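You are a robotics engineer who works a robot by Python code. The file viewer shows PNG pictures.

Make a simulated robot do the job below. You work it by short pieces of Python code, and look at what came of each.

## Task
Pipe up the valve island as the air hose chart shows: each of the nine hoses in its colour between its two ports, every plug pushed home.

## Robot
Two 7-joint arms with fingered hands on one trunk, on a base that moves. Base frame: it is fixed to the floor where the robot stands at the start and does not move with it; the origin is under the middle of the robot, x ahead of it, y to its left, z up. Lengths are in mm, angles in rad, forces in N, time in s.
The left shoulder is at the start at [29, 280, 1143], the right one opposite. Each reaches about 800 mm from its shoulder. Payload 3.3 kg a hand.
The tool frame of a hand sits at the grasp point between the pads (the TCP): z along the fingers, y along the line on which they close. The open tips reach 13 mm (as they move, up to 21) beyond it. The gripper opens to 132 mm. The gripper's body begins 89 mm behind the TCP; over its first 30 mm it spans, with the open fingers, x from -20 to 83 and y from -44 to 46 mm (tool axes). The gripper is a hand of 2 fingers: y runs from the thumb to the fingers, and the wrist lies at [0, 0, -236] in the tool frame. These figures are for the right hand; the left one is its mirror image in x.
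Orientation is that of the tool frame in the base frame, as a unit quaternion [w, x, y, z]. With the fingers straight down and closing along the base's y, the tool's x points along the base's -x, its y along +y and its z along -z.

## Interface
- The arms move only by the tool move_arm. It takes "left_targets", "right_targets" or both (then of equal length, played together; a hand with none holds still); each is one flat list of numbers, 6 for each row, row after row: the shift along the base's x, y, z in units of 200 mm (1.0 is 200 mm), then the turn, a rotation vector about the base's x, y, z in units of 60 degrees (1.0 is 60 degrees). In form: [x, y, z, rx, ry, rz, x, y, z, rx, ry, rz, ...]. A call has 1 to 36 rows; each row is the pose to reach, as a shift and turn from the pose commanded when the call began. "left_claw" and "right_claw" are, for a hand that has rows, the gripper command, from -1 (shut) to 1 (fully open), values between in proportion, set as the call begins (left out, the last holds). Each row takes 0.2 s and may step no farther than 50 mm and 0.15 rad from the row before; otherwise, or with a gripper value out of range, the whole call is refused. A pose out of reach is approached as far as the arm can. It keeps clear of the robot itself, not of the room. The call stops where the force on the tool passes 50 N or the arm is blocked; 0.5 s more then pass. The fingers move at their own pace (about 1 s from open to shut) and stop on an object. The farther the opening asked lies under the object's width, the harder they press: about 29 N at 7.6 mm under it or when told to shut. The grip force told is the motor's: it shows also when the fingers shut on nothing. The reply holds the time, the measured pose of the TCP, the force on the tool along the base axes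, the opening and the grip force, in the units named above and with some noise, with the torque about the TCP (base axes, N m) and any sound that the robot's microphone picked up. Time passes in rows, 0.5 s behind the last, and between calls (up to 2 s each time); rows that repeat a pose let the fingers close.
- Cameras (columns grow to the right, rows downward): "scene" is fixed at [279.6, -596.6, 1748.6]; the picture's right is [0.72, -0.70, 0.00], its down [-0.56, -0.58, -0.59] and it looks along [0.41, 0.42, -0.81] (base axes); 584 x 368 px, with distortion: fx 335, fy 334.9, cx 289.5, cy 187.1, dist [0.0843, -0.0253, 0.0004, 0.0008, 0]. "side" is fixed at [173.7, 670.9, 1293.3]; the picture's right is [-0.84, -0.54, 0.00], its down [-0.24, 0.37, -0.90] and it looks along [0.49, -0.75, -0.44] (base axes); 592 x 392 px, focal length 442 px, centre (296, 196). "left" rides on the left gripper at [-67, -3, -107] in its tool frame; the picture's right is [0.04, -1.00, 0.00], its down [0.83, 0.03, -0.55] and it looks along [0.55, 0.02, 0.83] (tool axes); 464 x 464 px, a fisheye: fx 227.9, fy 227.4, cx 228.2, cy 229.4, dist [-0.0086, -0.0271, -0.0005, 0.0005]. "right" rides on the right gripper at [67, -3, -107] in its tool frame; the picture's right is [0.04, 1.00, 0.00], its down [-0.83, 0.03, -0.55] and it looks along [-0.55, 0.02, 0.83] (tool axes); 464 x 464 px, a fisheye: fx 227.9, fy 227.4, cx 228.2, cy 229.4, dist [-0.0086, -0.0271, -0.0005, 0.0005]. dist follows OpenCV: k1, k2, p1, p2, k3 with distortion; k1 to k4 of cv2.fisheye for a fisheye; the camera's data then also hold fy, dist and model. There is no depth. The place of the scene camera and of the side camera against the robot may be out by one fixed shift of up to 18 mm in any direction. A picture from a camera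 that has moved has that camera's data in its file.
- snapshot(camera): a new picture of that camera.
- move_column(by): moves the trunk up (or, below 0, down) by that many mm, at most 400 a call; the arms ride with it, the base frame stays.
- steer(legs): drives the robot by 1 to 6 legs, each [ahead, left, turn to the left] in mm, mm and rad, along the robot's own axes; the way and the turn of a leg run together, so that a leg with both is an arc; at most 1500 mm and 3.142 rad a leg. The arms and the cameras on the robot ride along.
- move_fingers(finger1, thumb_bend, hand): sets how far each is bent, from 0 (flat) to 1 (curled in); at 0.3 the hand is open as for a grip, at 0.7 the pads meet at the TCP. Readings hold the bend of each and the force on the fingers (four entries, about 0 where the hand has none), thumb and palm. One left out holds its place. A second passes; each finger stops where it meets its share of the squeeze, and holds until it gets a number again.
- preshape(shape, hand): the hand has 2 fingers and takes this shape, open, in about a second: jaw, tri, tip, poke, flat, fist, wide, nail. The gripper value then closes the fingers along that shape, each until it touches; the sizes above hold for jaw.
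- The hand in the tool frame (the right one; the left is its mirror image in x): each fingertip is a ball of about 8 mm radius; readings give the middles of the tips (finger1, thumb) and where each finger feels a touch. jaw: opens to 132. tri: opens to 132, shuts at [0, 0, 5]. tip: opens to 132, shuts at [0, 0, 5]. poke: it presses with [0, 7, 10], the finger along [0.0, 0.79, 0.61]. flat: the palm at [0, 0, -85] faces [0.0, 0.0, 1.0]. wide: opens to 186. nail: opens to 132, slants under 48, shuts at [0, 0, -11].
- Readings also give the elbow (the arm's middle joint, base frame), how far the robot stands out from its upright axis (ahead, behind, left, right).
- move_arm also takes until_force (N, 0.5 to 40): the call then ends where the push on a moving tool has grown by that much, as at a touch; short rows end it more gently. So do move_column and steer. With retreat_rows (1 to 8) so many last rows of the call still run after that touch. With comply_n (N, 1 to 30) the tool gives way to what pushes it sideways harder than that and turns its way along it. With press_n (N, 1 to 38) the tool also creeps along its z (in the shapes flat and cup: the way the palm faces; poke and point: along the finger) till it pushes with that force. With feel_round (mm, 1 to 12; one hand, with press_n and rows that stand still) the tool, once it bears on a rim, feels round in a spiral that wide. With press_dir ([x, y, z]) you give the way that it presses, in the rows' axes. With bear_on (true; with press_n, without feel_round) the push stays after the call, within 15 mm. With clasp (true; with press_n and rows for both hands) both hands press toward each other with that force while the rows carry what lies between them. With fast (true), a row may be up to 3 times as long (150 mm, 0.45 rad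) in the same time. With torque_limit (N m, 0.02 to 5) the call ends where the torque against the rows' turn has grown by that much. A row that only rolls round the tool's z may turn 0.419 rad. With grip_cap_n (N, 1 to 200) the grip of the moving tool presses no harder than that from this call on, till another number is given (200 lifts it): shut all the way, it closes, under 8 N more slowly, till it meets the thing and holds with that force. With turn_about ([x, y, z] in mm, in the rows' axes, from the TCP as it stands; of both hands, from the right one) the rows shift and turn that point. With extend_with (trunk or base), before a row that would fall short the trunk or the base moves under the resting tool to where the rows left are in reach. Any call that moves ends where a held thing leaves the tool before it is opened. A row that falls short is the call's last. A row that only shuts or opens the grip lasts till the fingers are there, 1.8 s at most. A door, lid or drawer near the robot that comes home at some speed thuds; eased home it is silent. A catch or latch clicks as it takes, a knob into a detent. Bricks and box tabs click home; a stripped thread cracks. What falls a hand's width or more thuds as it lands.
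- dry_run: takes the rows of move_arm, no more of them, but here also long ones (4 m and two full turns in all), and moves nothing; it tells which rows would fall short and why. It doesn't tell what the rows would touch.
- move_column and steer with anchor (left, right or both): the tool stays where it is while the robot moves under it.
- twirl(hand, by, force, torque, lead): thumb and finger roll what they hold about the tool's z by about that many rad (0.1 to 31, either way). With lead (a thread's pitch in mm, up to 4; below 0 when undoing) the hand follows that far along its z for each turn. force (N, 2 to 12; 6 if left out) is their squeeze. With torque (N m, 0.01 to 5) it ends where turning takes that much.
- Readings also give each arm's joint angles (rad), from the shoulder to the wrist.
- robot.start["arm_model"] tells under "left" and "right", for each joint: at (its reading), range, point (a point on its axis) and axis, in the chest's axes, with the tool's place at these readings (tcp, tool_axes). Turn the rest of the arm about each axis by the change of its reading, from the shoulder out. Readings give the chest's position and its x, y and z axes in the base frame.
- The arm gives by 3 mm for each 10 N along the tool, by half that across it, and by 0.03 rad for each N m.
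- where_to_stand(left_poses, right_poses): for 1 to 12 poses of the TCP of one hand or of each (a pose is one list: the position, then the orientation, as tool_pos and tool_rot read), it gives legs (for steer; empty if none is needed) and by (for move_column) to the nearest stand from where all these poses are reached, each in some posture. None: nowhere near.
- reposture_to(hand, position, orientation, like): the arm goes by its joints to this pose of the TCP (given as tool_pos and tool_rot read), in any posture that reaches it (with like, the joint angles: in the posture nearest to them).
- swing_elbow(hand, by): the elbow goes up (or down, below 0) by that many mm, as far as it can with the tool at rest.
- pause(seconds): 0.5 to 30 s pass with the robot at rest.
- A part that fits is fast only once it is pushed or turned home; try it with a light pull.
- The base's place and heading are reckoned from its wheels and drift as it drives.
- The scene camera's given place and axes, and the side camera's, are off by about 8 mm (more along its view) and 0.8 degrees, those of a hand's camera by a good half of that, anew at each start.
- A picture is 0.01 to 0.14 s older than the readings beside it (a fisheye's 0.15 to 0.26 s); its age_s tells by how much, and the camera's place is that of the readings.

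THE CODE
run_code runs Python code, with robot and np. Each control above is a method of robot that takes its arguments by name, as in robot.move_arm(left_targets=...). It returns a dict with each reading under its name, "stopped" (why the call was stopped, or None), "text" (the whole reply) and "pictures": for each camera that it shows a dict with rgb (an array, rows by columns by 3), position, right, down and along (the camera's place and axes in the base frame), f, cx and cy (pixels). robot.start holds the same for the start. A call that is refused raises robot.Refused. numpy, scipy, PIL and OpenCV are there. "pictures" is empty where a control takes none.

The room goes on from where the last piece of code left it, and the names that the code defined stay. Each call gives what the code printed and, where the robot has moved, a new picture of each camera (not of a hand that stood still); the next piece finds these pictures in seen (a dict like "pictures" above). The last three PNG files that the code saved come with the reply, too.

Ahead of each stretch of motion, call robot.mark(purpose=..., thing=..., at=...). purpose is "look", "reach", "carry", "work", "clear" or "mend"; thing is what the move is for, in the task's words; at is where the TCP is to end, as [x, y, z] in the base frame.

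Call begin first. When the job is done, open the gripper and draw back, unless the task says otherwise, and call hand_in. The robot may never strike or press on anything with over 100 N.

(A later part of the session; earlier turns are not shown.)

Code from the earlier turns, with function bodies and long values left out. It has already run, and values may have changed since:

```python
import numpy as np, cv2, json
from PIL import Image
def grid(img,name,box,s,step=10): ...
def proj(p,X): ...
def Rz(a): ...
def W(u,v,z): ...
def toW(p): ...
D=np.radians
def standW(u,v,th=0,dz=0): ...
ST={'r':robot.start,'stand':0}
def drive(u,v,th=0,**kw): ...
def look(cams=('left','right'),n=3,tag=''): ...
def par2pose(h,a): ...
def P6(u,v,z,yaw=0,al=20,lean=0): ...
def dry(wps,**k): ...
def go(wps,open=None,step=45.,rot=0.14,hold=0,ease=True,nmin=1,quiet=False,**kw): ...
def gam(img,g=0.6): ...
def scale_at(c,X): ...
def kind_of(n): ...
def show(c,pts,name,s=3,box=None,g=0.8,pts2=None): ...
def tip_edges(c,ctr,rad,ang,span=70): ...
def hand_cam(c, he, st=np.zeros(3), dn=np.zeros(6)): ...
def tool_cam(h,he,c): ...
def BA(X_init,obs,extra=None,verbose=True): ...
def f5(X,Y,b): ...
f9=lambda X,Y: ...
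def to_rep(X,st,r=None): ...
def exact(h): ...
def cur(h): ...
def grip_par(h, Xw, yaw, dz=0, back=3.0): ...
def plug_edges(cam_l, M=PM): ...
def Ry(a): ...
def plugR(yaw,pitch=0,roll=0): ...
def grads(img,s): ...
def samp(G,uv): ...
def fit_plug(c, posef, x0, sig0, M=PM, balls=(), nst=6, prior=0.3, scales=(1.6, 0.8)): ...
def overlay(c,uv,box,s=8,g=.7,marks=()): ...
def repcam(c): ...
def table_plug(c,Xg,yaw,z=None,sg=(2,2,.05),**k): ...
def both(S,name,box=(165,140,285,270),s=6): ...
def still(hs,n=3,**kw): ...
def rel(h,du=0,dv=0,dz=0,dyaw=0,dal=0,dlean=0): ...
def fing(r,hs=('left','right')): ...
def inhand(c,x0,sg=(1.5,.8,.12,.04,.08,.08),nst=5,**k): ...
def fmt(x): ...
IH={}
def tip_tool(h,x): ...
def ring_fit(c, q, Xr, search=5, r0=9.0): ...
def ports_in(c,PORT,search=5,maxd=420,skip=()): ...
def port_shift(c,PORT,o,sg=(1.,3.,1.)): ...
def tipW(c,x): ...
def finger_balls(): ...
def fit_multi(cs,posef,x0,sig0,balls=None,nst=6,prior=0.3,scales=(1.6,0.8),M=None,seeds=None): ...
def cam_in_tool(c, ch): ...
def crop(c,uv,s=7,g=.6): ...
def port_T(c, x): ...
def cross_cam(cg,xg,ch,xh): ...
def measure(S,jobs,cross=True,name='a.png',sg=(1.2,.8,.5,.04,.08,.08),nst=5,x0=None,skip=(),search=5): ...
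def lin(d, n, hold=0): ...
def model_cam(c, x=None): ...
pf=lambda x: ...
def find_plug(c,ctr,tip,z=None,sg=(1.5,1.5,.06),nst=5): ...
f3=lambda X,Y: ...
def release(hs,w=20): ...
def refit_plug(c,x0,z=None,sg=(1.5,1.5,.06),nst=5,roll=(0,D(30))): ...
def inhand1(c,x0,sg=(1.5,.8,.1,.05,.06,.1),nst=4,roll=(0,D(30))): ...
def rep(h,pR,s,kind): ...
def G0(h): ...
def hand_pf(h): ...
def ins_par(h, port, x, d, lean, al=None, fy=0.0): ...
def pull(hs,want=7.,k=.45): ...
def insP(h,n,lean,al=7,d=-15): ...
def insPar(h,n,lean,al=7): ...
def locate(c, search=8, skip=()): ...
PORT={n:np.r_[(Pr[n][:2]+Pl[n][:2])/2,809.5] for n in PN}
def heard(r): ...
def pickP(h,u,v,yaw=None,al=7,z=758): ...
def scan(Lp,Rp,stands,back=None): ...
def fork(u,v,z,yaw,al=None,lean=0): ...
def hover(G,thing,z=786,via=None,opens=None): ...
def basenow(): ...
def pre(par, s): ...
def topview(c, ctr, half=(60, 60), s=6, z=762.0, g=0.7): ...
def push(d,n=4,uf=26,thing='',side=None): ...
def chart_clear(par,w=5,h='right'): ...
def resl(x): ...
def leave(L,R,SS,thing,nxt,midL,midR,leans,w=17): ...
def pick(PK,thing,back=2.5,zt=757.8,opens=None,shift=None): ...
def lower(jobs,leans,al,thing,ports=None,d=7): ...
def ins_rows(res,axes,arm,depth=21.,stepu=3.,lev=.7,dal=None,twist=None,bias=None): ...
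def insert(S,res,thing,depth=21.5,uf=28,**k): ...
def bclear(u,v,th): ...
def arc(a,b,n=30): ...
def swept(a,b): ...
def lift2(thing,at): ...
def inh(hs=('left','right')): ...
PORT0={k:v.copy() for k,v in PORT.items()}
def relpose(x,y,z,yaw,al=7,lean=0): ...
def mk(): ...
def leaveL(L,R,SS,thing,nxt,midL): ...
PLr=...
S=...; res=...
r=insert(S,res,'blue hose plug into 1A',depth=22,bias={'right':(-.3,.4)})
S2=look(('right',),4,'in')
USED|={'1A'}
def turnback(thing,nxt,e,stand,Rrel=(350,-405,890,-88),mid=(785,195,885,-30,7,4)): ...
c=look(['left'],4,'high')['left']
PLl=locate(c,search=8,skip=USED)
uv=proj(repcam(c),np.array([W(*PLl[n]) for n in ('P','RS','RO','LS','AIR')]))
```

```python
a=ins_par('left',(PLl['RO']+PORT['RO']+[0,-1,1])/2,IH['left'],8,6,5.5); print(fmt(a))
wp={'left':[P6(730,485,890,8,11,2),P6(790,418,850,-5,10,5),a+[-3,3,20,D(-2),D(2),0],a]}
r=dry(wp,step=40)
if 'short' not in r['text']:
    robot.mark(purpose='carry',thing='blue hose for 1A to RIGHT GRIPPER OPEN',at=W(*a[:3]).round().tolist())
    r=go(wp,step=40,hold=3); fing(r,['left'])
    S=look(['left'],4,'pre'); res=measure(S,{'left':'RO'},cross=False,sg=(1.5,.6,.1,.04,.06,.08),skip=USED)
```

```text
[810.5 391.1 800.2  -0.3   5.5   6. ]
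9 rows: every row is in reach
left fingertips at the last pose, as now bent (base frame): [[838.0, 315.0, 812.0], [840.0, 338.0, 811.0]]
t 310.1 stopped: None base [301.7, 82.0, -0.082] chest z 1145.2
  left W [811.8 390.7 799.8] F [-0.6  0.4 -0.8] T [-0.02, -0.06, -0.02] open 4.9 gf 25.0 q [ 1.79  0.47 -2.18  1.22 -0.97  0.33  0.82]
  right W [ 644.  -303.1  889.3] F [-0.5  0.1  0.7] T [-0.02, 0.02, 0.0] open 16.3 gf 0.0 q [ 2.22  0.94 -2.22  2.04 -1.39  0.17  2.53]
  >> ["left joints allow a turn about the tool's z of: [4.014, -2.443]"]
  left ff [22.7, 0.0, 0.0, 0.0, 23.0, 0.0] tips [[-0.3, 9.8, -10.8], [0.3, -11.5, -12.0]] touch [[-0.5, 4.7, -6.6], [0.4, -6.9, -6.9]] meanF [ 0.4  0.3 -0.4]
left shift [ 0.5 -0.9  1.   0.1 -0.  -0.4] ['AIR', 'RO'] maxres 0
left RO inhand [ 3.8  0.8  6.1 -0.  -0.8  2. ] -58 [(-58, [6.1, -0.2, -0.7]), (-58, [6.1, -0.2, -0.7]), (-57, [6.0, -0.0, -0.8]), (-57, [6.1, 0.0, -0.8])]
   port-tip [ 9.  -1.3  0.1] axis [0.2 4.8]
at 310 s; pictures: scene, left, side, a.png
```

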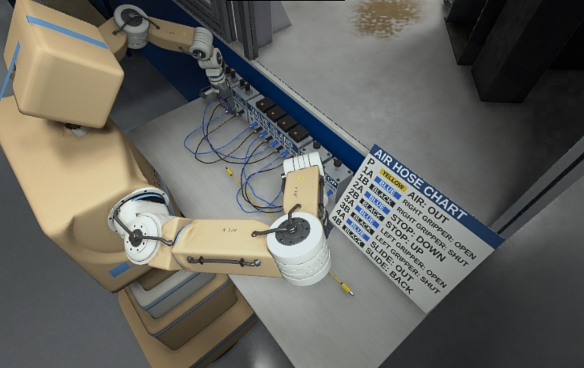

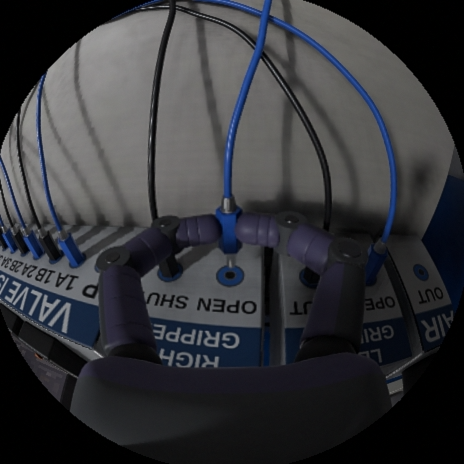

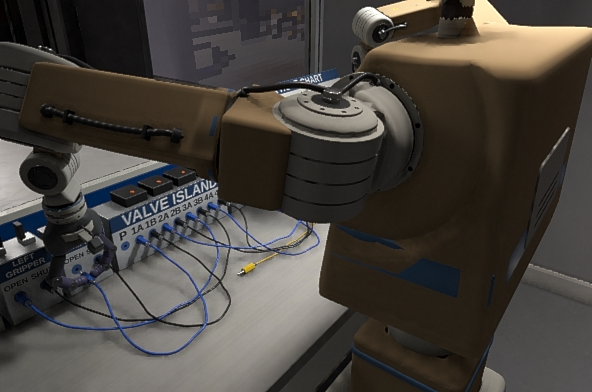

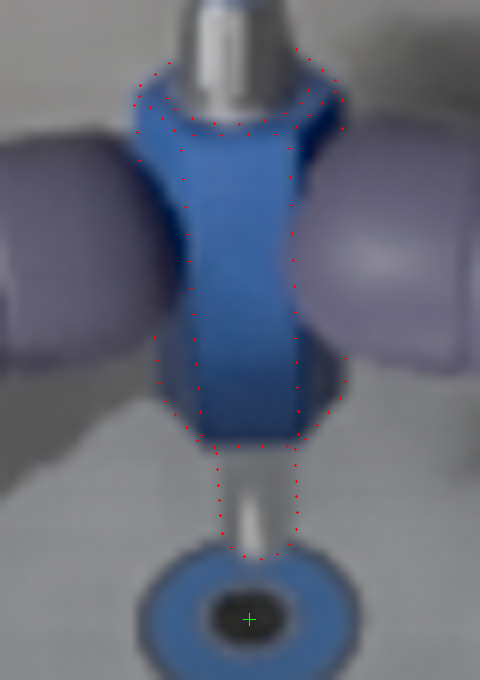

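```python
res['left'][2]+=.4
r=insert(S,res,'blue hose plug into RIGHT GRIPPER OPEN',depth=22,bias={'left':(0,.6)})
if 'snap' in r['text']:
    robot.mark(purpose='work',thing='light pull on the blue plug in RIGHT GRIPPER OPEN',at=(exact('left')[0]+W(-2,0,0)).round().tolist())
    ok=pull(['left'],k=.45); print(ok)
S2=look(('left','scene'),4,'in')
Image.fromarray(overlay(S2['left'],[],(130,190,290,300),4,.6)).save('b.png')
Image.fromarray(topview(S2['scene'],(640,150),(220,350),1.8,g=.8)).save('a.png')
scan((652,160),(676,-416),[(260,-30,2),(270,-30,4),(255,-10,3),(275,-40,5),(250,-20,2)],back=560)
```

```text
t 312.7 stopped: None base [301.6, 82.0, -0.082] chest z 1144.7
  left W [836.2 391.1 803.1] F [-15.2  -0.2   1.1] T [-0.01, -0.06, -0.01] open 5.5 gf 25.0 q [ 1.75  0.35 -2.23  0.96 -0.97  0.47  0.74]
  right W [ 643.6 -303.2  889.3] F [-0.4 -0.1  0.9] T [0.0, -0.01, -0.03] open 16.3 gf 0.1 q [ 2.22  0.93 -2.22  2.03 -1.39  0.17  2.53]
  >> ["left joints allow a turn about the tool's z of: [4.014, -2.967]", 'heard: snap']
  left ff [25.8, 0.0, 0.1, 0.1, 24.7, 0.0] tips [[-0.3, 9.8, -10.8], [0.3, -11.5, -12.0]] touch [[1.7, 5.4, -6.1], [2.2, -7.0, -7.2]] meanF None
left pull cmd -10.0 F [ 5.7  1.1 -0.9] moved [ 0.4 -0.3  1.4] grip 25.0 []
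True
(260, -30, 2) L  0.0 el1.50 j2  0.17 j5 -1.26 j7  2.86 | R  0.0 el1.59 j2  0.71 j5 -1.05 j7  2.46 || back  3.1 el2.15 j2  0.29 j5 -1.39 j7  2.92 |  0.0 el2.32 j2  1.00 j5 -1.23 j7  2.45
(270, -30, 4) L  0.0 el1.50 j2  0.13 j5 -1.25 j7  2.87 | R  0.0 el1.69 j2  0.79 j5 -1.05 j7  2.50 || back  3.2 el2.14 j2  0.25 j5 -1.39 j7  2.92 |  0.0 el2.40 j2  1.09 j5 -1.29 j7  2.49
(255, -10, 3) L  0.0 el1.41 j2  0.06 j5 -1.21 j7  2.87 | R  0.0 el1.56 j2  0.76 j5 -1.04 j7  2.40 || back  1.0 el2.06 j2  0.20 j5 -1.39 j7  2.92 |  0.0 el2.28 j2  1.11 j5 -1.31 j7  2.35
(275, -40, 5) L  0.0 el1.52 j2  0.15 j5 -1.27 j7  2.85 | R  0.0 el1.75 j2  0.81 j5 -1.05 j7  2.55 || back  1.6 el2.17 j2  0.27 j5 -1.39 j7  2.92 |  3.7 el2.43 j2  1.05 j5 -1.24 j7  2.54
(250, -20, 2) L  0.0 el1.41 j2  0.13 j5 -1.28 j7  2.82 | R  0.0 el1.52 j2  0.70 j5 -1.04 j7  2.41 || back  0.0 el2.09 j2  0.24 j5 -1.35 j7  2.92 |  0.0 el2.26 j2  1.02 j5 -1.25 j7  2.38
at 313 s; pictures: scene, left, side, b.png, a.png
```

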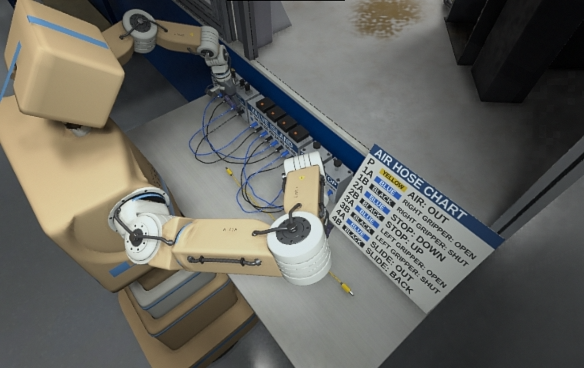

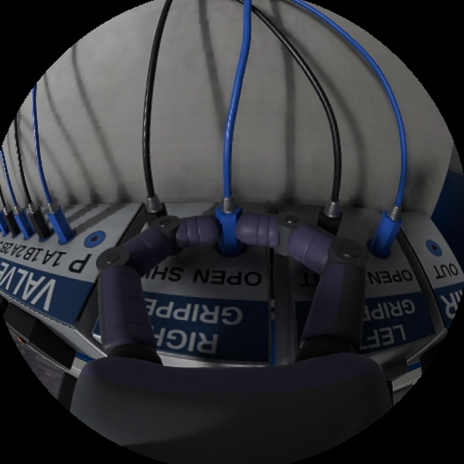

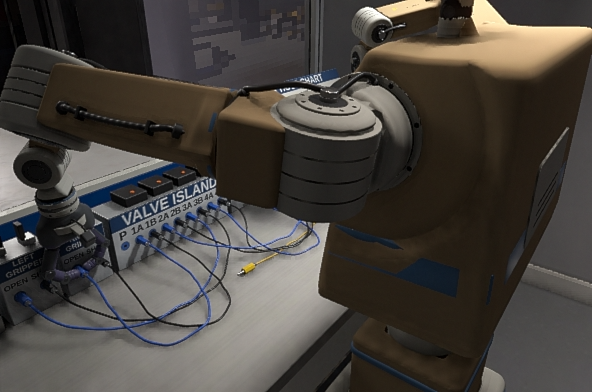

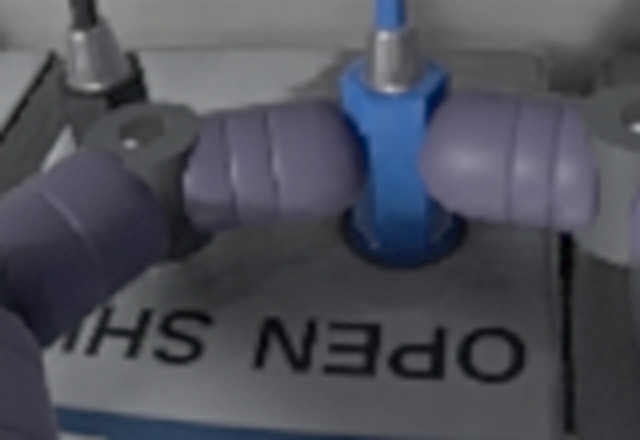

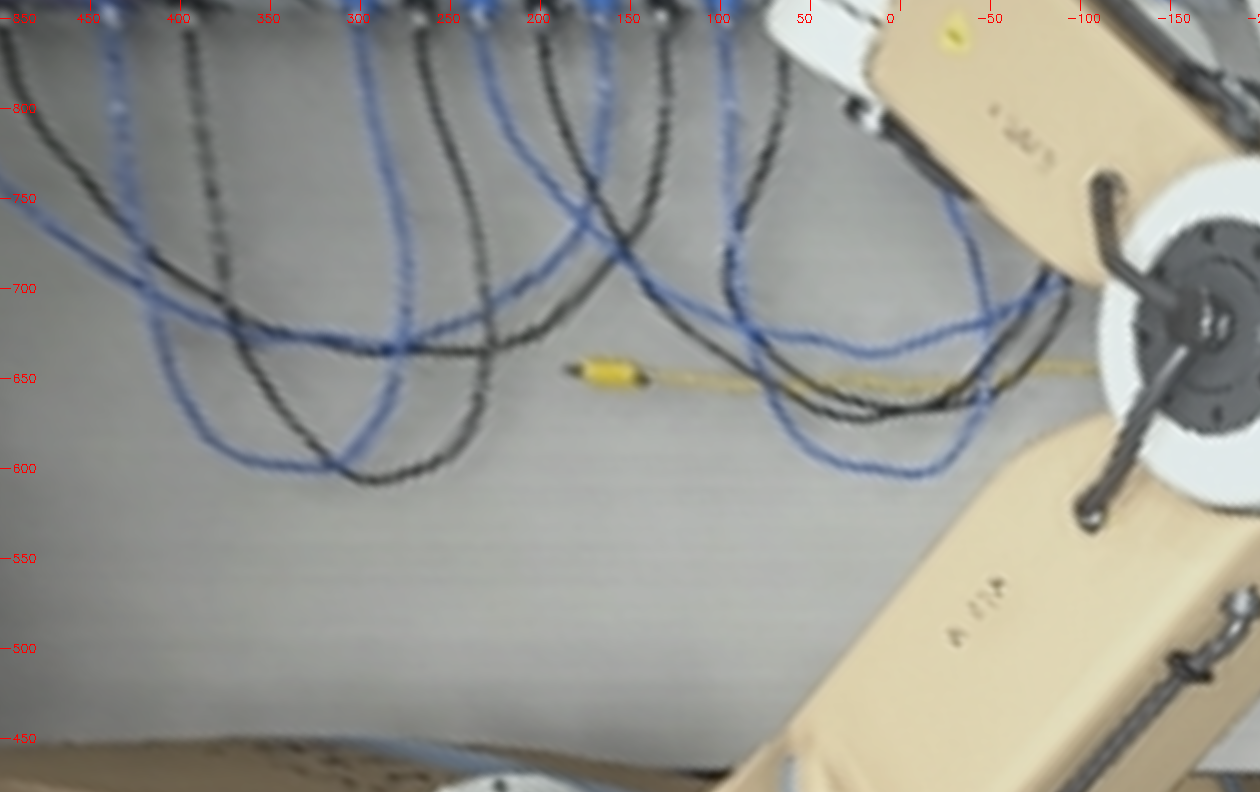

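```python
USED|={'RO'}
leaveL(fork(652,158,850,85),fork(676,-413,850,-88),(245,-25,2),'blue hose plug in RIGHT GRIPPER OPEN','yellow hose for P to AIR OUT',P6(755,345,872,45,7,2))
```

```text
[708.  275.1 850.   82.9   7.    0. ] [ 710.8 -299.1  850.   -90.1    7.     0. ]
13 rows: every row is in reach
left fingertips at the last pose, as now bent (base frame): [[734.0, 214.0, 860.0], [712.0, 219.0, 860.0]]
right fingertips at the last pose, as now bent (base frame): [[700.0, -355.0, 862.0], [667.0, -353.0, 862.0]]
None 16.0 [-0.6  0.2  0. ] None
t 317.8 stopped: None base [301.7, 82.0, -0.082] chest z 1143.4
  left W [704.2 273.1 850.1] F [-0.9  0.6  0. ] T [0.03, -0.01, -0.02] open 17.0 gf 0.1 q [ 1.95  0.17 -2.05  1.65 -1.25  0.26  2.88]
  right W [ 711.3 -299.2  850.9] F [ 0.8  0.1 -0.2] T [0.01, 0.01, -0.03] open 16.3 gf 0.1 q [ 2.03  0.75 -2.22  1.65 -1.28  0.19  2.4 ]
  >> ["left joints allow a turn about the tool's z of: [6.109, -0.175]", "right joints allow a turn about the tool's z of: [0.524, -5.411]"]
t 319.8 stopped: None base [243.4, -43.2, -0.045] chest z 1142.1
  left W [650.1 158.8 849.6] F [ 0.4 -0.3  0.3] T [0.0, 0.01, -0.02] open 17.0 gf 0.1 q [ 1.95  0.17 -2.05  1.65 -1.25  0.26  2.88]
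  right W [ 678.3 -410.9  850.3] F [ 0.1 -0.1  0.2] T [-0.04, 0.0, 0.0] open 16.3 gf 0.1 q [ 2.03  0.75 -2.22  1.65 -1.28  0.19  2.4 ]
[246.07 -23.61   0.04] [650.1 160.3 850.7  84.9   7.2   0.1] [ 678.8 -412.2  849.   -88.1    6.9    0.2]
at 320 s; pictures: scene, right, left, side
```

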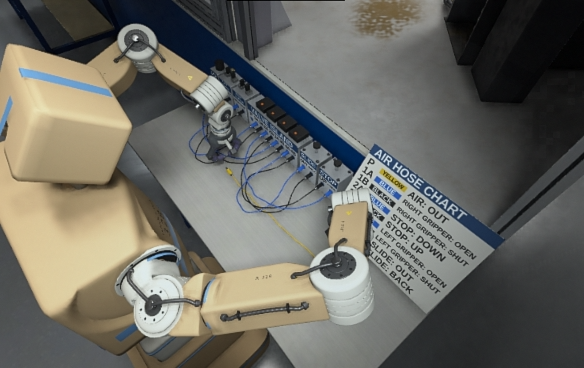

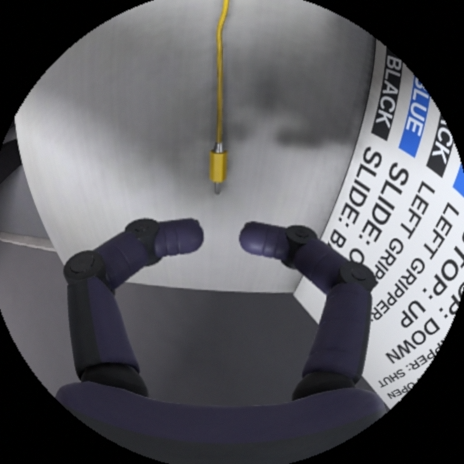

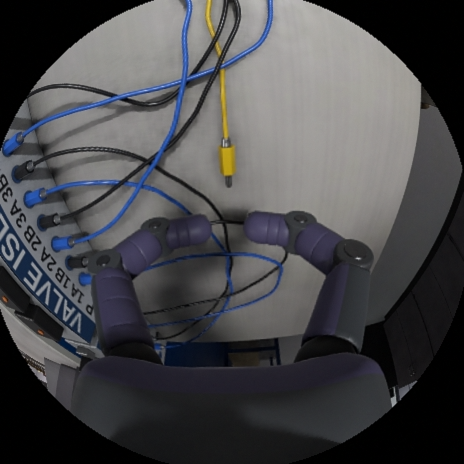

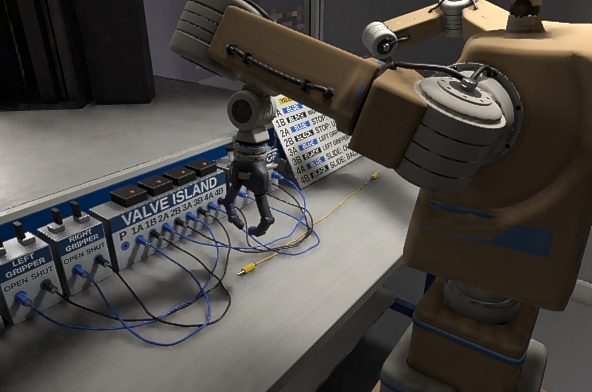

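```python
S=look(('left','right'),4,'hi'); PK={}
PK['left'],im=find_plug(S['left'],np.array([[227.5,161]]),np.array([[228.5,187]]))
PK['right'],im=find_plug(S['right'],np.array([[218.5,167]]),np.array([[217.,193]]))
G={'left':(PK['left'][0],PK['left'][1],min(88.5,np.degrees(PK['left'][2]))),'right':(PK['right'][0],PK['right'][1],np.degrees(PK['right'][2]))}; print(G)
S,PK=hover(G,'yellow hose for P to AIR OUT',opens={'left':20,'right':21})
Image.fromarray(topview(S['left'],PK['left'][:2],(75,70),4,z=766)).save('b.png'); fing(ST['r'])
```

```text
left plug [650.3 160.8] yaw,roll [85.4  1.6] -80 [-80, -77] from [650.  162.9] 84.3
right plug [ 673.5 -415. ] yaw,roll [-88.4  -1.3] -65 [-65, -63] from [ 674.2 -417.1] -89.7
{'left': (np.float64(650.3468561570647), np.float64(160.7817857800798), np.float64(85.44398629244984)), 'right': (np.float64(673.4963049041976), np.float64(-415.02236706053213), np.float64(-88.40062436210133))}
3 rows: every row is in reach
left fingertips at the last pose, as now bent (base frame): [[676.0, 102.0, 796.0], [643.0, 107.0, 796.0]]
right fingertips at the last pose, as now bent (base frame): [[653.0, -466.0, 798.0], [620.0, -465.0, 798.0]]
t 321.1 stopped: None base [243.4, -43.1, -0.045] chest z 1142.1
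  left W [650.2 158.6 785.7] F [ 0.3 -0.2  0.8] T [-0.02, 0.0, -0.01] open 19.6 gf 0.0 q [ 1.79  0.14 -2.1   1.57 -1.18  0.14  2.86]
  right W [ 672.6 -414.8  788. ] F [-0.2 -0.7 -1. ] T [-0.01, 0.04, -0.03] open 19.1 gf 0.0 q [ 1.86  0.75 -2.23  1.62 -1.17  0.08  2.4 ]
  >> ["left joints allow a turn about the tool's z of: [6.109, -0.175]", "right joints allow a turn about the tool's z of: [0.698, -5.411]"]
left plug [650.1 158.5] yaw,roll [86.1  0.4] -72 [-72, -71] from [650.3 160.8] 85.4
right plug [ 674.4 -416.9] yaw,roll [-88.1  -0.4] -58 [-58, -56] from [ 673.5 -415. ] -88.4
  left ff [0.0, 0.0, 0.0, 0.1, 0.0, 0.0] tips [[0.4, 18.2, -11.1], [-0.3, -19.0, -11.2]] touch None meanF [-0.  -0.3 -0.4]
  right ff [0.0, 0.0, 0.0, 0.0, 0.1, 0.1] tips [[0.8, 17.8, -12.6], [0.2, -19.3, -11.5]] touch None meanF [-0.1  0.2 -0.2]
at 321 s; pictures: scene, right, left, side, a.png, b.png
```

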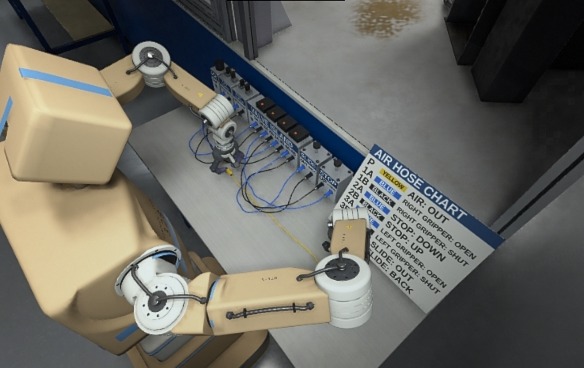

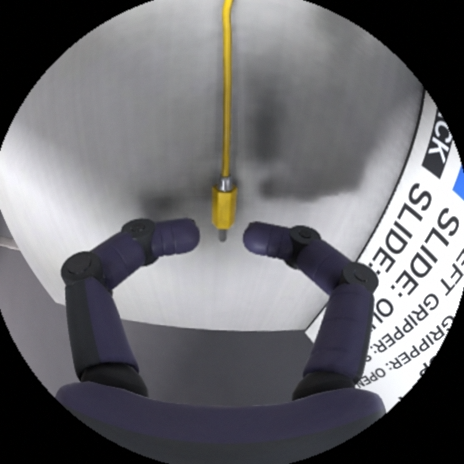

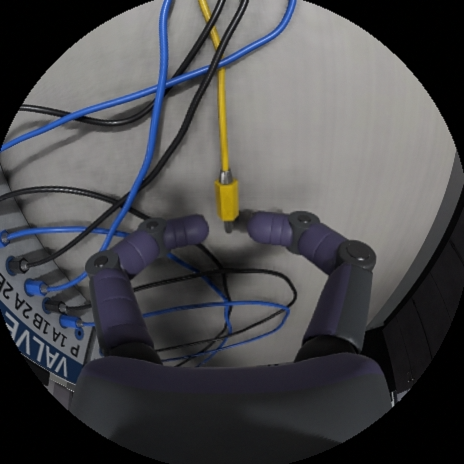

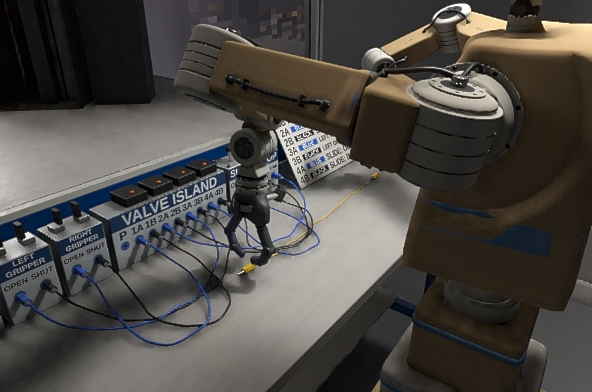

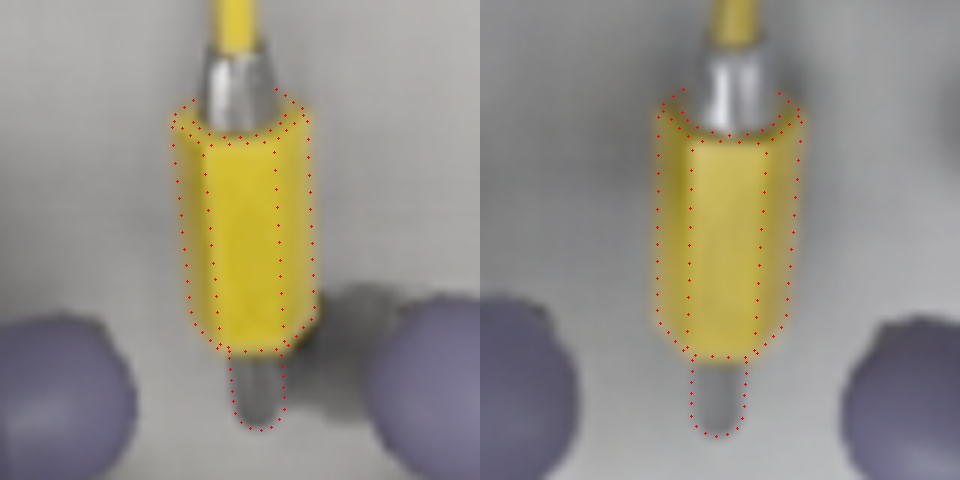

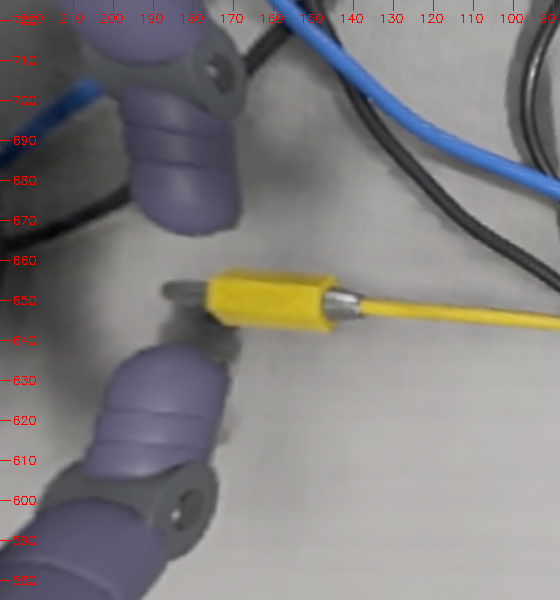

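```python
S=pick(PK,'yellow hose for P to AIR OUT',back=3.2,opens={'left':17,'right':19})
b=basenow(); b=(b[0],b[1],np.degrees(b[2])); print(swept(b,(268,253,34)),swept((240,-25,2),(266,253,34)),swept((266,253,34),(303,130,0)),swept((266,253,34),(305,150,0)))
print(rep('right',insP('right','P',11,5,-21),standW(266,253,D(34)),'ins'))
for s in [(303,120,0),(303,135,0),(305,150,0),(300,120,-3)]: print(s,swept((266,253,34),s),[rep('left',insP('left','AIR',ln,6,-21),standW(s[0],s[1],D(s[2])),'ins') for ln in (-3,-8)])
```

```text
down None
  left [649.4 157.1 756.8  86.    7.1  -0.1] [0.2 1.  2.4] [[-5.5, 10.7, -3.1], [-4.6, -10.5, -2.6]]
  right [ 672.9 -414.4  758.6  -88.5    7.2   -0.1] [-1.4 -1.5  0.3] [None, [4.1, -13.2, -3.6]]
t 324.5 stopped: None base [243.4, -43.1, -0.045] chest z 1144.6
  left W [648.3 154.6 756.6] F [-0.1 -0.8  2.2] T [0.01, -0.04, 0.03] open 11.4 gf 5.1 q [ 1.69  0.13 -2.08  1.49 -1.2   0.07  2.83]
  right W [ 672.9 -414.3  756.8] F [-1.3  0.5  2.3] T [0.02, 0.01, -0.01] open 10.9 gf 5.2 q [ 1.73  0.75 -2.15  1.55 -1.16  0.    2.37]
  >> ["left joints allow a turn about the tool's z of: [5.934, -0.175]", "right joints allow a turn about the tool's z of: [0.698, -5.411]"]
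  left ff [4.2, 0.0, 0.0, 0.0, 4.3, 0.0] tips [[-0.1, 13.7, -10.8], [0.3, -12.9, -12.7]] touch [[-1.3, 7.8, -9.9], [-1.3, -7.3, -7.9]] meanF [ 0.  -0.7  2.6]
  right ff [3.8, 0.0, 0.1, 0.1, 5.4, 0.0] tips [[0.4, 12.5, -12.0], [-0.5, -13.6, -12.8]] touch [[-0.1, 6.2, -10.6], [2.2, -8.2, -8.7]] meanF [-0.5 -0.3  2.8]
left inhand [ 4.3 -0.4  7.5 -0.1 -6.  -1.2] [-47, -39]
   tcp z 756.4
right inhand [ 3.7 -0.6  8.   0.4 -6.2 -2.1] [-47, -33]
   tcp z 757.0
[46. 19. 26.] [48. 22. 29.] [ 9. 18. 16.] [ 3. 19. 16.]
 0.0 el0.77 j2  0.07 j5 -1.27 j7  1.30
(303, 120, 0) [12. 17. 15.] [' 0.0 el0.64 j2  0.38 j5 -0.96 j7  0.47', ' 0.0 el0.65 j2  0.35 j5 -1.03 j7  0.46']
(303, 135, 0) [ 8. 18. 16.] [' 0.0 el0.68 j2  0.38 j5 -0.99 j7  0.49', ' 0.0 el0.72 j2  0.34 j5 -1.01 j7  0.53']
(305, 150, 0) [ 3. 19. 16.] [' 0.0 el0.79 j2  0.38 j5 -0.95 j7  0.58', ' 0.0 el0.79 j2  0.34 j5 -1.02 j7  0.57']
(300, 120, -3) [10. 19. 17.] [' 0.0 el0.83 j2  0.50 j5 -0.91 j7  0.55', ' 0.0 el0.84 j2  0.47 j5 -0.99 j7  0.54']
at 325 s; pictures: scene, right, left, side, a.png
```

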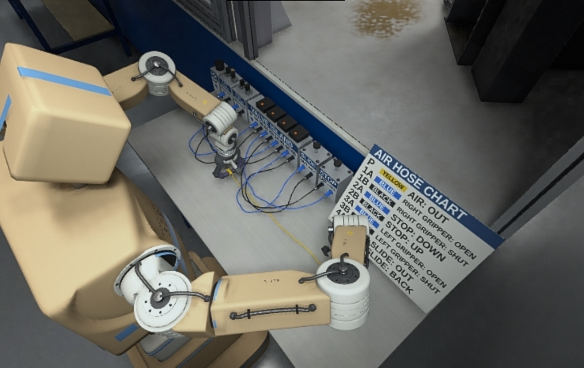

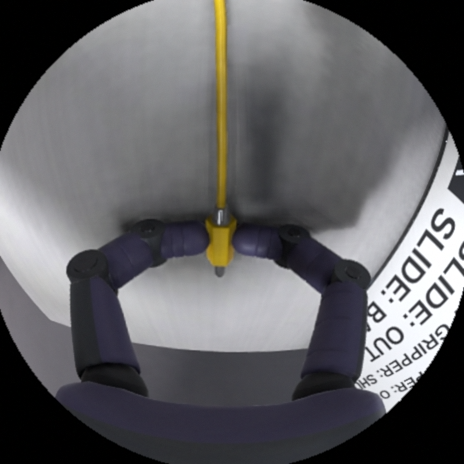

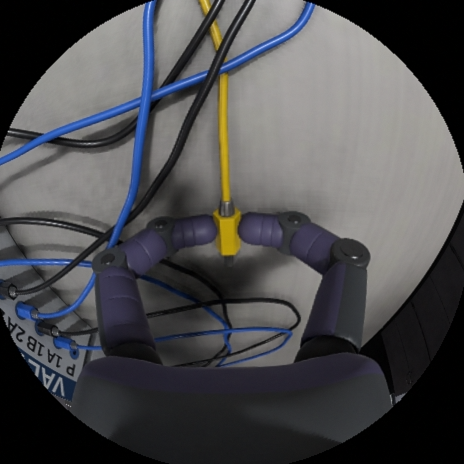

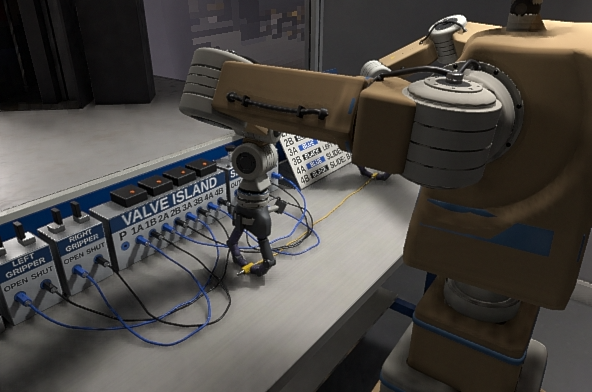

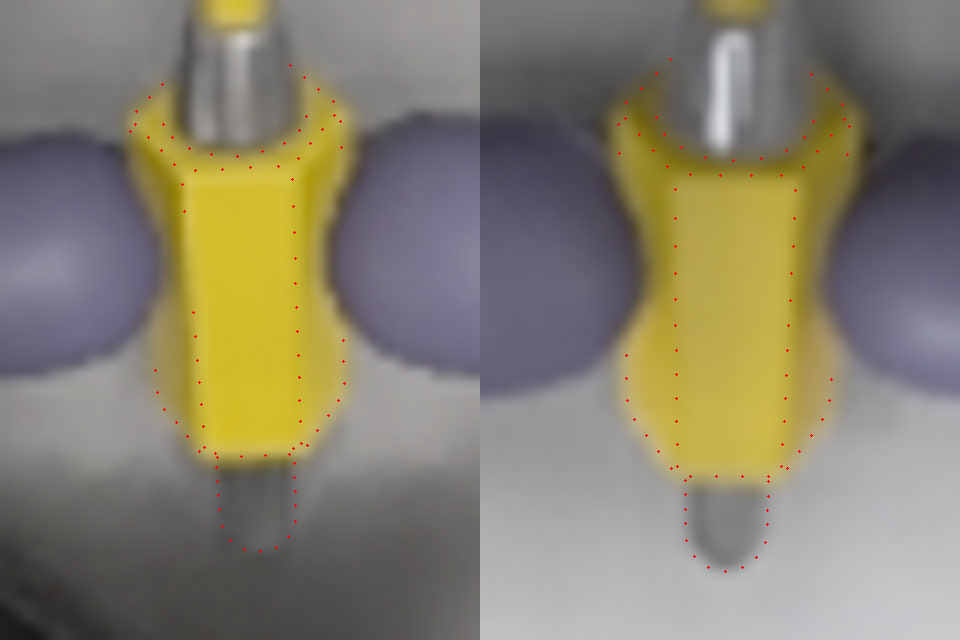

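```python
r=lift2('yellow hose for P to AIR OUT',W(552,152,835).round().tolist())
wp={'left':[P6(610,153,800,78,7),P6(550,152,835,62,7)],'right':[P6(622,-412,800,-86,7),P6(553,-409,835,-76,7)]}
r=dry(wp,step=30)
if 'short' not in r['text']:
    r=go(wp,step=30,hold=3); fing(r)
    S=inh(); S2=look(['scene','side'],4,'lift')
    grid(gam(S2['scene']['rgb'],.8),'b.png',(170,130,330,280),6)
    grid(gam(S2['side']['rgb'],.8),'c.png',(220,160,420,320),5)
```

```text
None [(6.3, 24.7), (7.0, 24.8)]
6 rows: every row is in reach
left fingertips at the last pose, as now bent (base frame): [[569.0, 101.0, 847.0], [551.0, 113.0, 847.0]]
right fingertips at the last pose, as now bent (base frame): [[528.0, -448.0, 847.0], [506.0, -452.0, 847.0]]
t 327.5 stopped: None base [243.4, -43.1, -0.045] chest z 1142.0
  left W [550.  154.6 835.1] F [ 0.4  0.  -0.3] T [-0.02, -0.02, 0.01] open 5.8 gf 24.5 q [ 1.95  0.22 -1.98  2.18 -1.23  0.05  2.94]
  right W [ 551.9 -409.   833.6] F [-0.1  0.4 -1.2] T [-0.01, 0.04, -0.01] open 6.5 gf 25.2 q [ 2.07  1.05 -2.18  2.31 -1.37 -0.04  2.56]
  >> ["left joints allow a turn about the tool's z of: [5.934, 0.0]", "right joints allow a turn about the tool's z of: [0.349, -5.585]"]
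  left ff [21.8, 0.1, 0.0, 0.1, 21.4, 0.0] tips [[0.8, 11.2, -11.7], [-0.1, -10.9, -11.8]] touch [[0.0, 5.8, -7.1], [0.8, -5.7, -7.6]] meanF [-0.2 -0.4  0.1]
  right ff [20.4, 0.0, 0.1, 0.0, 19.1, 0.1] tips [[-0.2, 10.8, -11.1], [-0.4, -12.3, -11.7]] touch [[-1.3, 4.5, -7.5], [-0.7, -7.7, -8.6]] meanF [-0.4  0.2 -0.2]
left inhand [ 4.2 -0.   5.8  0.4 -0.6  0.9] [-52]
right inhand [ 3.3 -0.5  5.5 -0.  -4.5 -0.5] [-59]
at 328 s; pictures: scene, right, left, side, a.png, b.png, c.png
```

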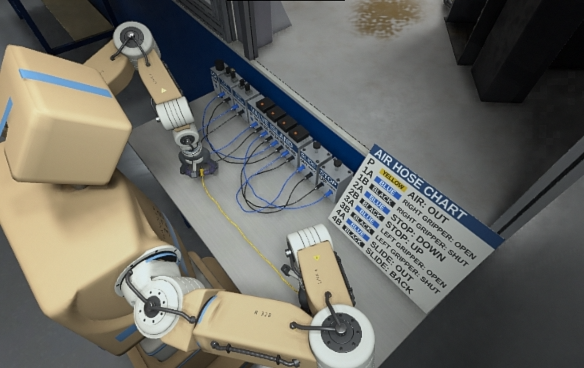

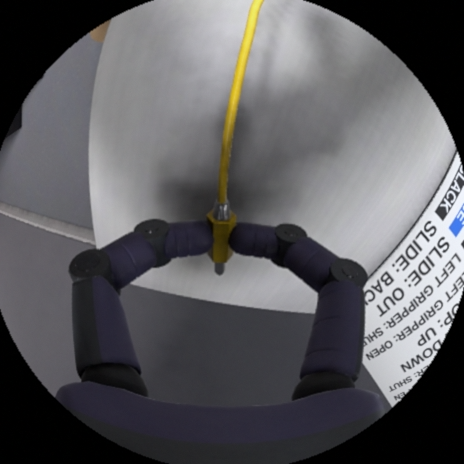

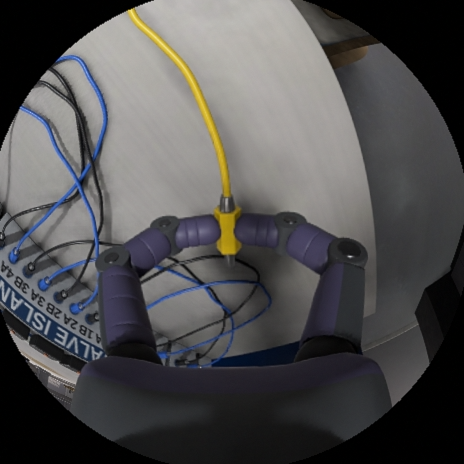

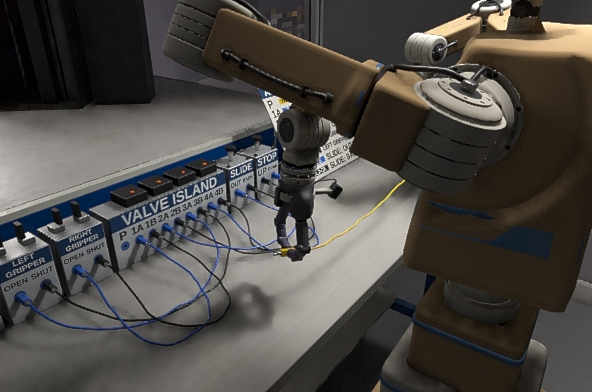

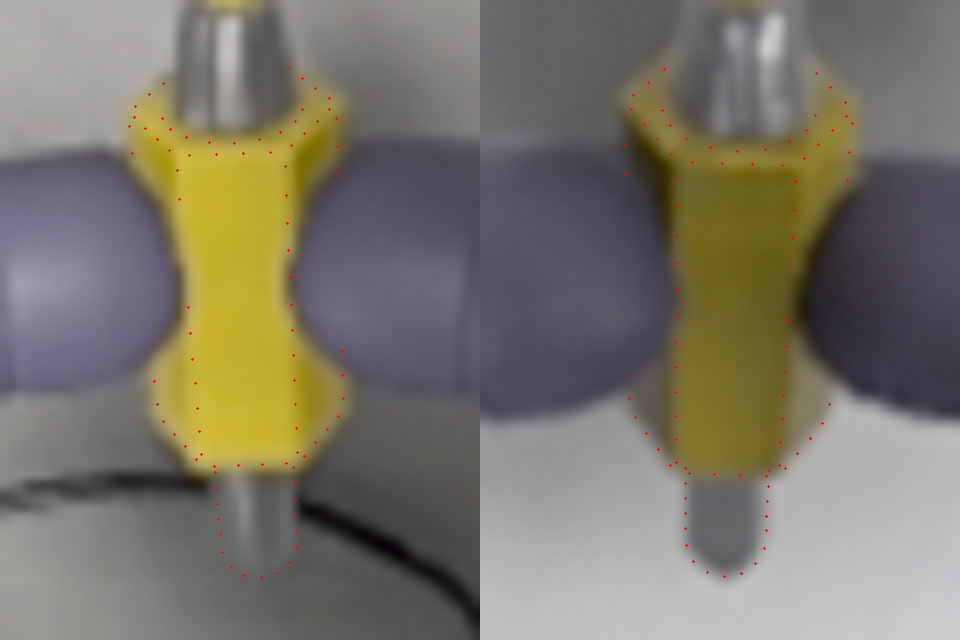

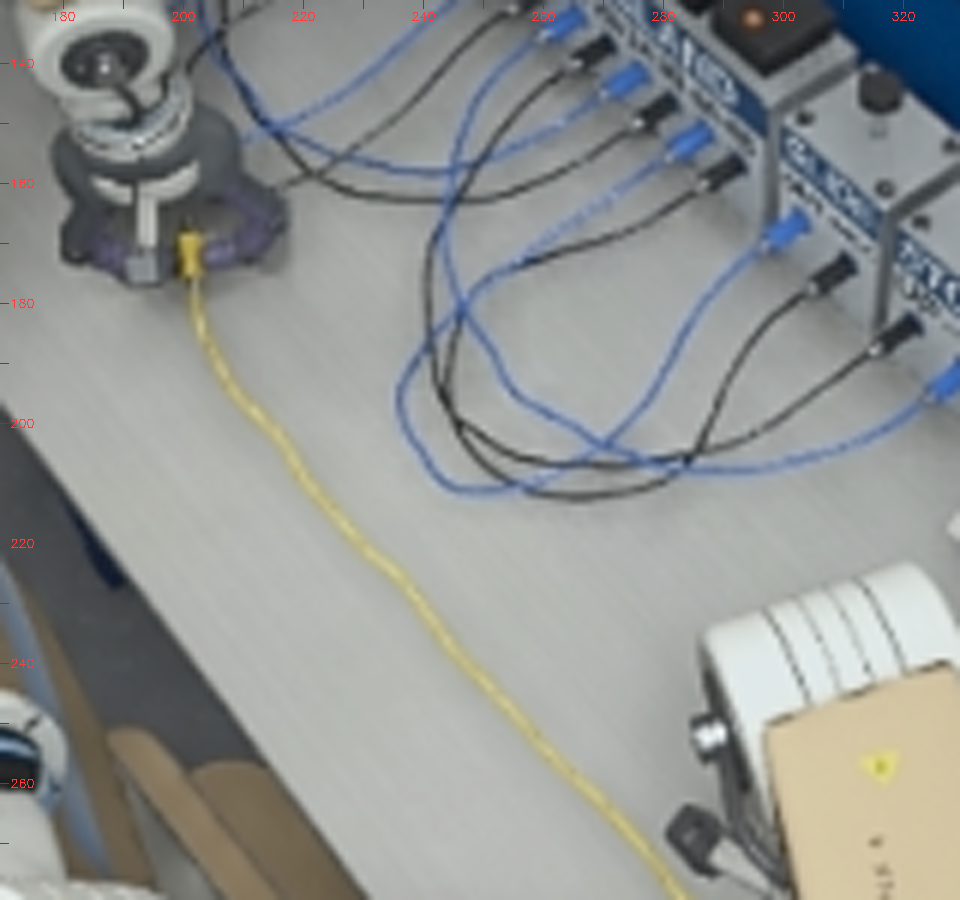

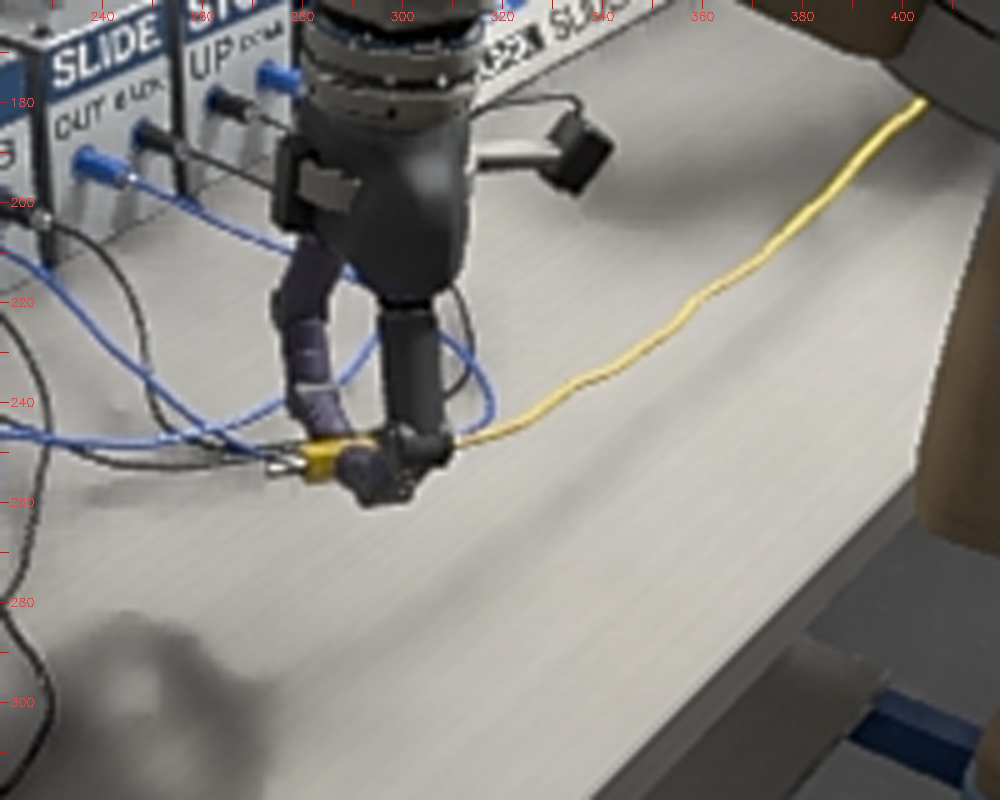

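```python
for s in [(266,253,34),(268,245,35),(270,240,35),(272,245,34)]:
    print(s,bclear(*s).round(0),rep('right',insP('right','P',11,6,-21),standW(s[0],s[1],D(s[2])),'ins'),rep('left',par2pose('left',P6(612,578,935,45,10,0)),standW(s[0],s[1],D(s[2])),'pick'))
    for e in [(300,105,-3),(300,95,-4),(302,115,-1)]: print('     ',e,swept(s,e),rep('left',insP('left','AIR',-3,6,-21),standW(e[0],e[1],D(e[2])),'ins'),rep('left',par2pose('left',P6(625,565,930,36,10,0)),standW(e[0],e[1],D(e[2])),'pick'))
```

```text
(266, 253, 34) [48. 22. 34.]  0.0 el0.81 j2  0.09 j5 -1.27 j7  1.32  0.0 el1.25 j2 -0.08 j5 -1.27 j7  1.52
      (300, 105, -3) [13. 18. 16.]  0.0 el0.76 j2  0.51 j5 -0.92 j7  0.50 34.6 el2.13 j2  1.13 j5 -1.39 j7  1.53
      (300, 95, -4) [14. 17. 15.]  0.0 el0.78 j2  0.56 j5 -0.92 j7  0.47 49.0 el2.08 j2  1.15 j5 -1.39 j7  1.49
      (302, 115, -1) [12. 18. 15.]  0.0 el0.68 j2  0.42 j5 -0.96 j7  0.47 12.5 el2.17 j2  1.12 j5 -1.39 j7  1.54
(268, 245, 35) [53. 20. 31.]  0.0 el0.82 j2  0.10 j5 -1.28 j7  1.33  0.0 el1.26 j2 -0.11 j5 -1.17 j7  1.54
      (300, 105, -3) [17. 15. 15.]  0.0 el0.76 j2  0.51 j5 -0.92 j7  0.50 34.6 el2.13 j2  1.13 j5 -1.39 j7  1.53
      (300, 95, -4) [18. 15. 14.]  0.0 el0.78 j2  0.56 j5 -0.92 j7  0.47 49.0 el2.08 j2  1.15 j5 -1.39 j7  1.49
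      (302, 115, -1) [16. 15. 14.]  0.0 el0.68 j2  0.42 j5 -0.96 j7  0.47 12.5 el2.17 j2  1.12 j5 -1.39 j7  1.54
(270, 240, 35) [54. 18. 29.]  0.0 el0.80 j2  0.08 j5 -1.28 j7  1.33  0.0 el1.28 j2 -0.09 j5 -1.15 j7  1.55
      (300, 105, -3) [19. 14. 14.]  0.0 el0.76 j2  0.51 j5 -0.92 j7  0.50 34.6 el2.13 j2  1.13 j5 -1.39 j7  1.53
      (300, 95, -4) [20. 13. 13.]  0.0 el0.78 j2  0.56 j5 -0.92 j7  0.47 49.0 el2.08 j2  1.15 j5 -1.39 j7  1.49
      (302, 115, -1) [18. 14. 14.]  0.0 el0.68 j2  0.42 j5 -0.96 j7  0.47 12.5 el2.17 j2  1.12 j5 -1.39 j7  1.54
(272, 245, 34) [48. 16. 28.]  0.0 el0.80 j2  0.07 j5 -1.28 j7  1.33  0.0 el1.30 j2 -0.05 j5 -1.24 j7  1.54
      (300, 105, -3) [15. 13. 13.]  0.0 el0.76 j2  0.51 j5 -0.92 j7  0.50 34.6 el2.13 j2  1.13 j5 -1.39 j7  1.53
      (300, 95, -4) [16. 13. 13.]  0.0 el0.78 j2  0.56 j5 -0.92 j7  0.47 49.0 el2.08 j2  1.15 j5 -1.39 j7  1.49
      (302, 115, -1) [14. 13. 13.]  0.0 el0.68 j2  0.42 j5 -0.96 j7  0.47 12.5 el2.17 j2  1.12 j5 -1.39 j7  1.54
at 328 s; pictures: none, as the robot has not moved
```

```python
s=(267,246,34.5); e=(301,115,-1.5); print(swept(s,e),rep('left',insP('left','AIR',-3,6,-21),standW(e[0],e[1],D(e[2])),'ins'),rep('right',insP('right','P',11,6,-21),standW(s[0],s[1],D(s[2])),'ins'))
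for P_ in [P6(640,550,930,40,10,0),P6(635,540,930,45,10,0),P6(645,560,915,45,12,8),P6(630,540,930,45,10,5),P6(650,555,920,45,14,10)]:
    print(fmt(P_),[rep('left',par2pose('left',P_),standW(q[0],q[1],D(q[2])),'pick') for q in (s,e)])
```

```text
[16. 17. 16.]  0.0 el0.71 j2  0.44 j5 -0.94 j7  0.49  0.0 el0.79 j2  0.08 j5 -1.28 j7  1.31
[640. 550. 930.  40.  10.   0.] [' 0.0 el1.02 j2 -0.23 j5 -1.28 j7  1.35', ' 0.0 el2.17 j2  1.09 j5 -1.39 j7  1.64']
[635. 540. 930.  45.  10.   0.] [' 0.0 el1.08 j2 -0.25 j5 -1.22 j7  1.53', ' 0.0 el2.20 j2  1.06 j5 -1.39 j7  1.79']
[645. 560. 915.  45.  12.   8.] [' 0.0 el1.22 j2 -0.04 j5 -1.21 j7  1.50', ' 0.0 el2.20 j2  1.29 j5 -1.39 j7  1.65']
[630. 540. 930.  45.  10.   5.] [' 0.0 el1.22 j2 -0.10 j5 -1.27 j7  1.54', ' 0.0 el2.26 j2  1.18 j5 -1.39 j7  1.76']
[650. 555. 920.  45.  14.  10.] [' 0.0 el1.31 j2 -0.03 j5 -1.11 j7  1.60', ' 0.0 el2.25 j2  1.31 j5 -1.39 j7  1.68']
at 328 s; pictures: none, as the robot has not moved
```

```python
SS=(267,246,34.5); HOLD=P6(636,548,935,45,12,6)
L=pre(HOLD,SS); R=pre(P6(785,304,950,-6,14,4),SS); print(fmt(L),fmt(R))
wp={'left':[P6(625,115,905,38,9,2),L],'right':[P6(630,-325,915,-56,10),R]}
r=dry(wp); b=basenow(); print(swept((b[0],b[1],np.degrees(b[2])),SS))
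# where the hands pass while the base drives
for s in arc((b[0],b[1],np.degrees(b[2])),SS,6):
    print(np.round(s,0),[(s[:2]+Rz(D(s[2])-b[2])[:2,:2]@(p[:2]-b[:2])).round(0) for p in (L,R)])
```

```text
[719.5  33.  935.   12.5  12.    6. ] [ 714.1 -252.9  950.   -38.5   14.     4. ]
8 rows: every row is in reach
left fingertips at the last pose, as now bent (base frame): [[719.0, -36.0, 950.0], [716.0, -14.0, 947.0]]
right fingertips at the last pose, as now bent (base frame): [[698.0, -299.0, 959.0], [682.0, -316.0, 962.0]]
[52. 20. 26.]
[246. -24.   2.] [array([720.,  33.]), array([ 714., -253.])]
[262.  29.   9.] [array([727., 138.]), array([ 753., -146.])]
[273.  83.  15.] [array([722., 244.]), array([781., -36.])]
[277. 137.  22.] [array([705., 348.]), array([795.,  77.])]
[275. 192.  28.] [array([676., 450.]), array([796., 191.])]
[267. 246.  34.] [array([636., 548.]), array([785., 304.])]
at 328 s; pictures: scene, side
```

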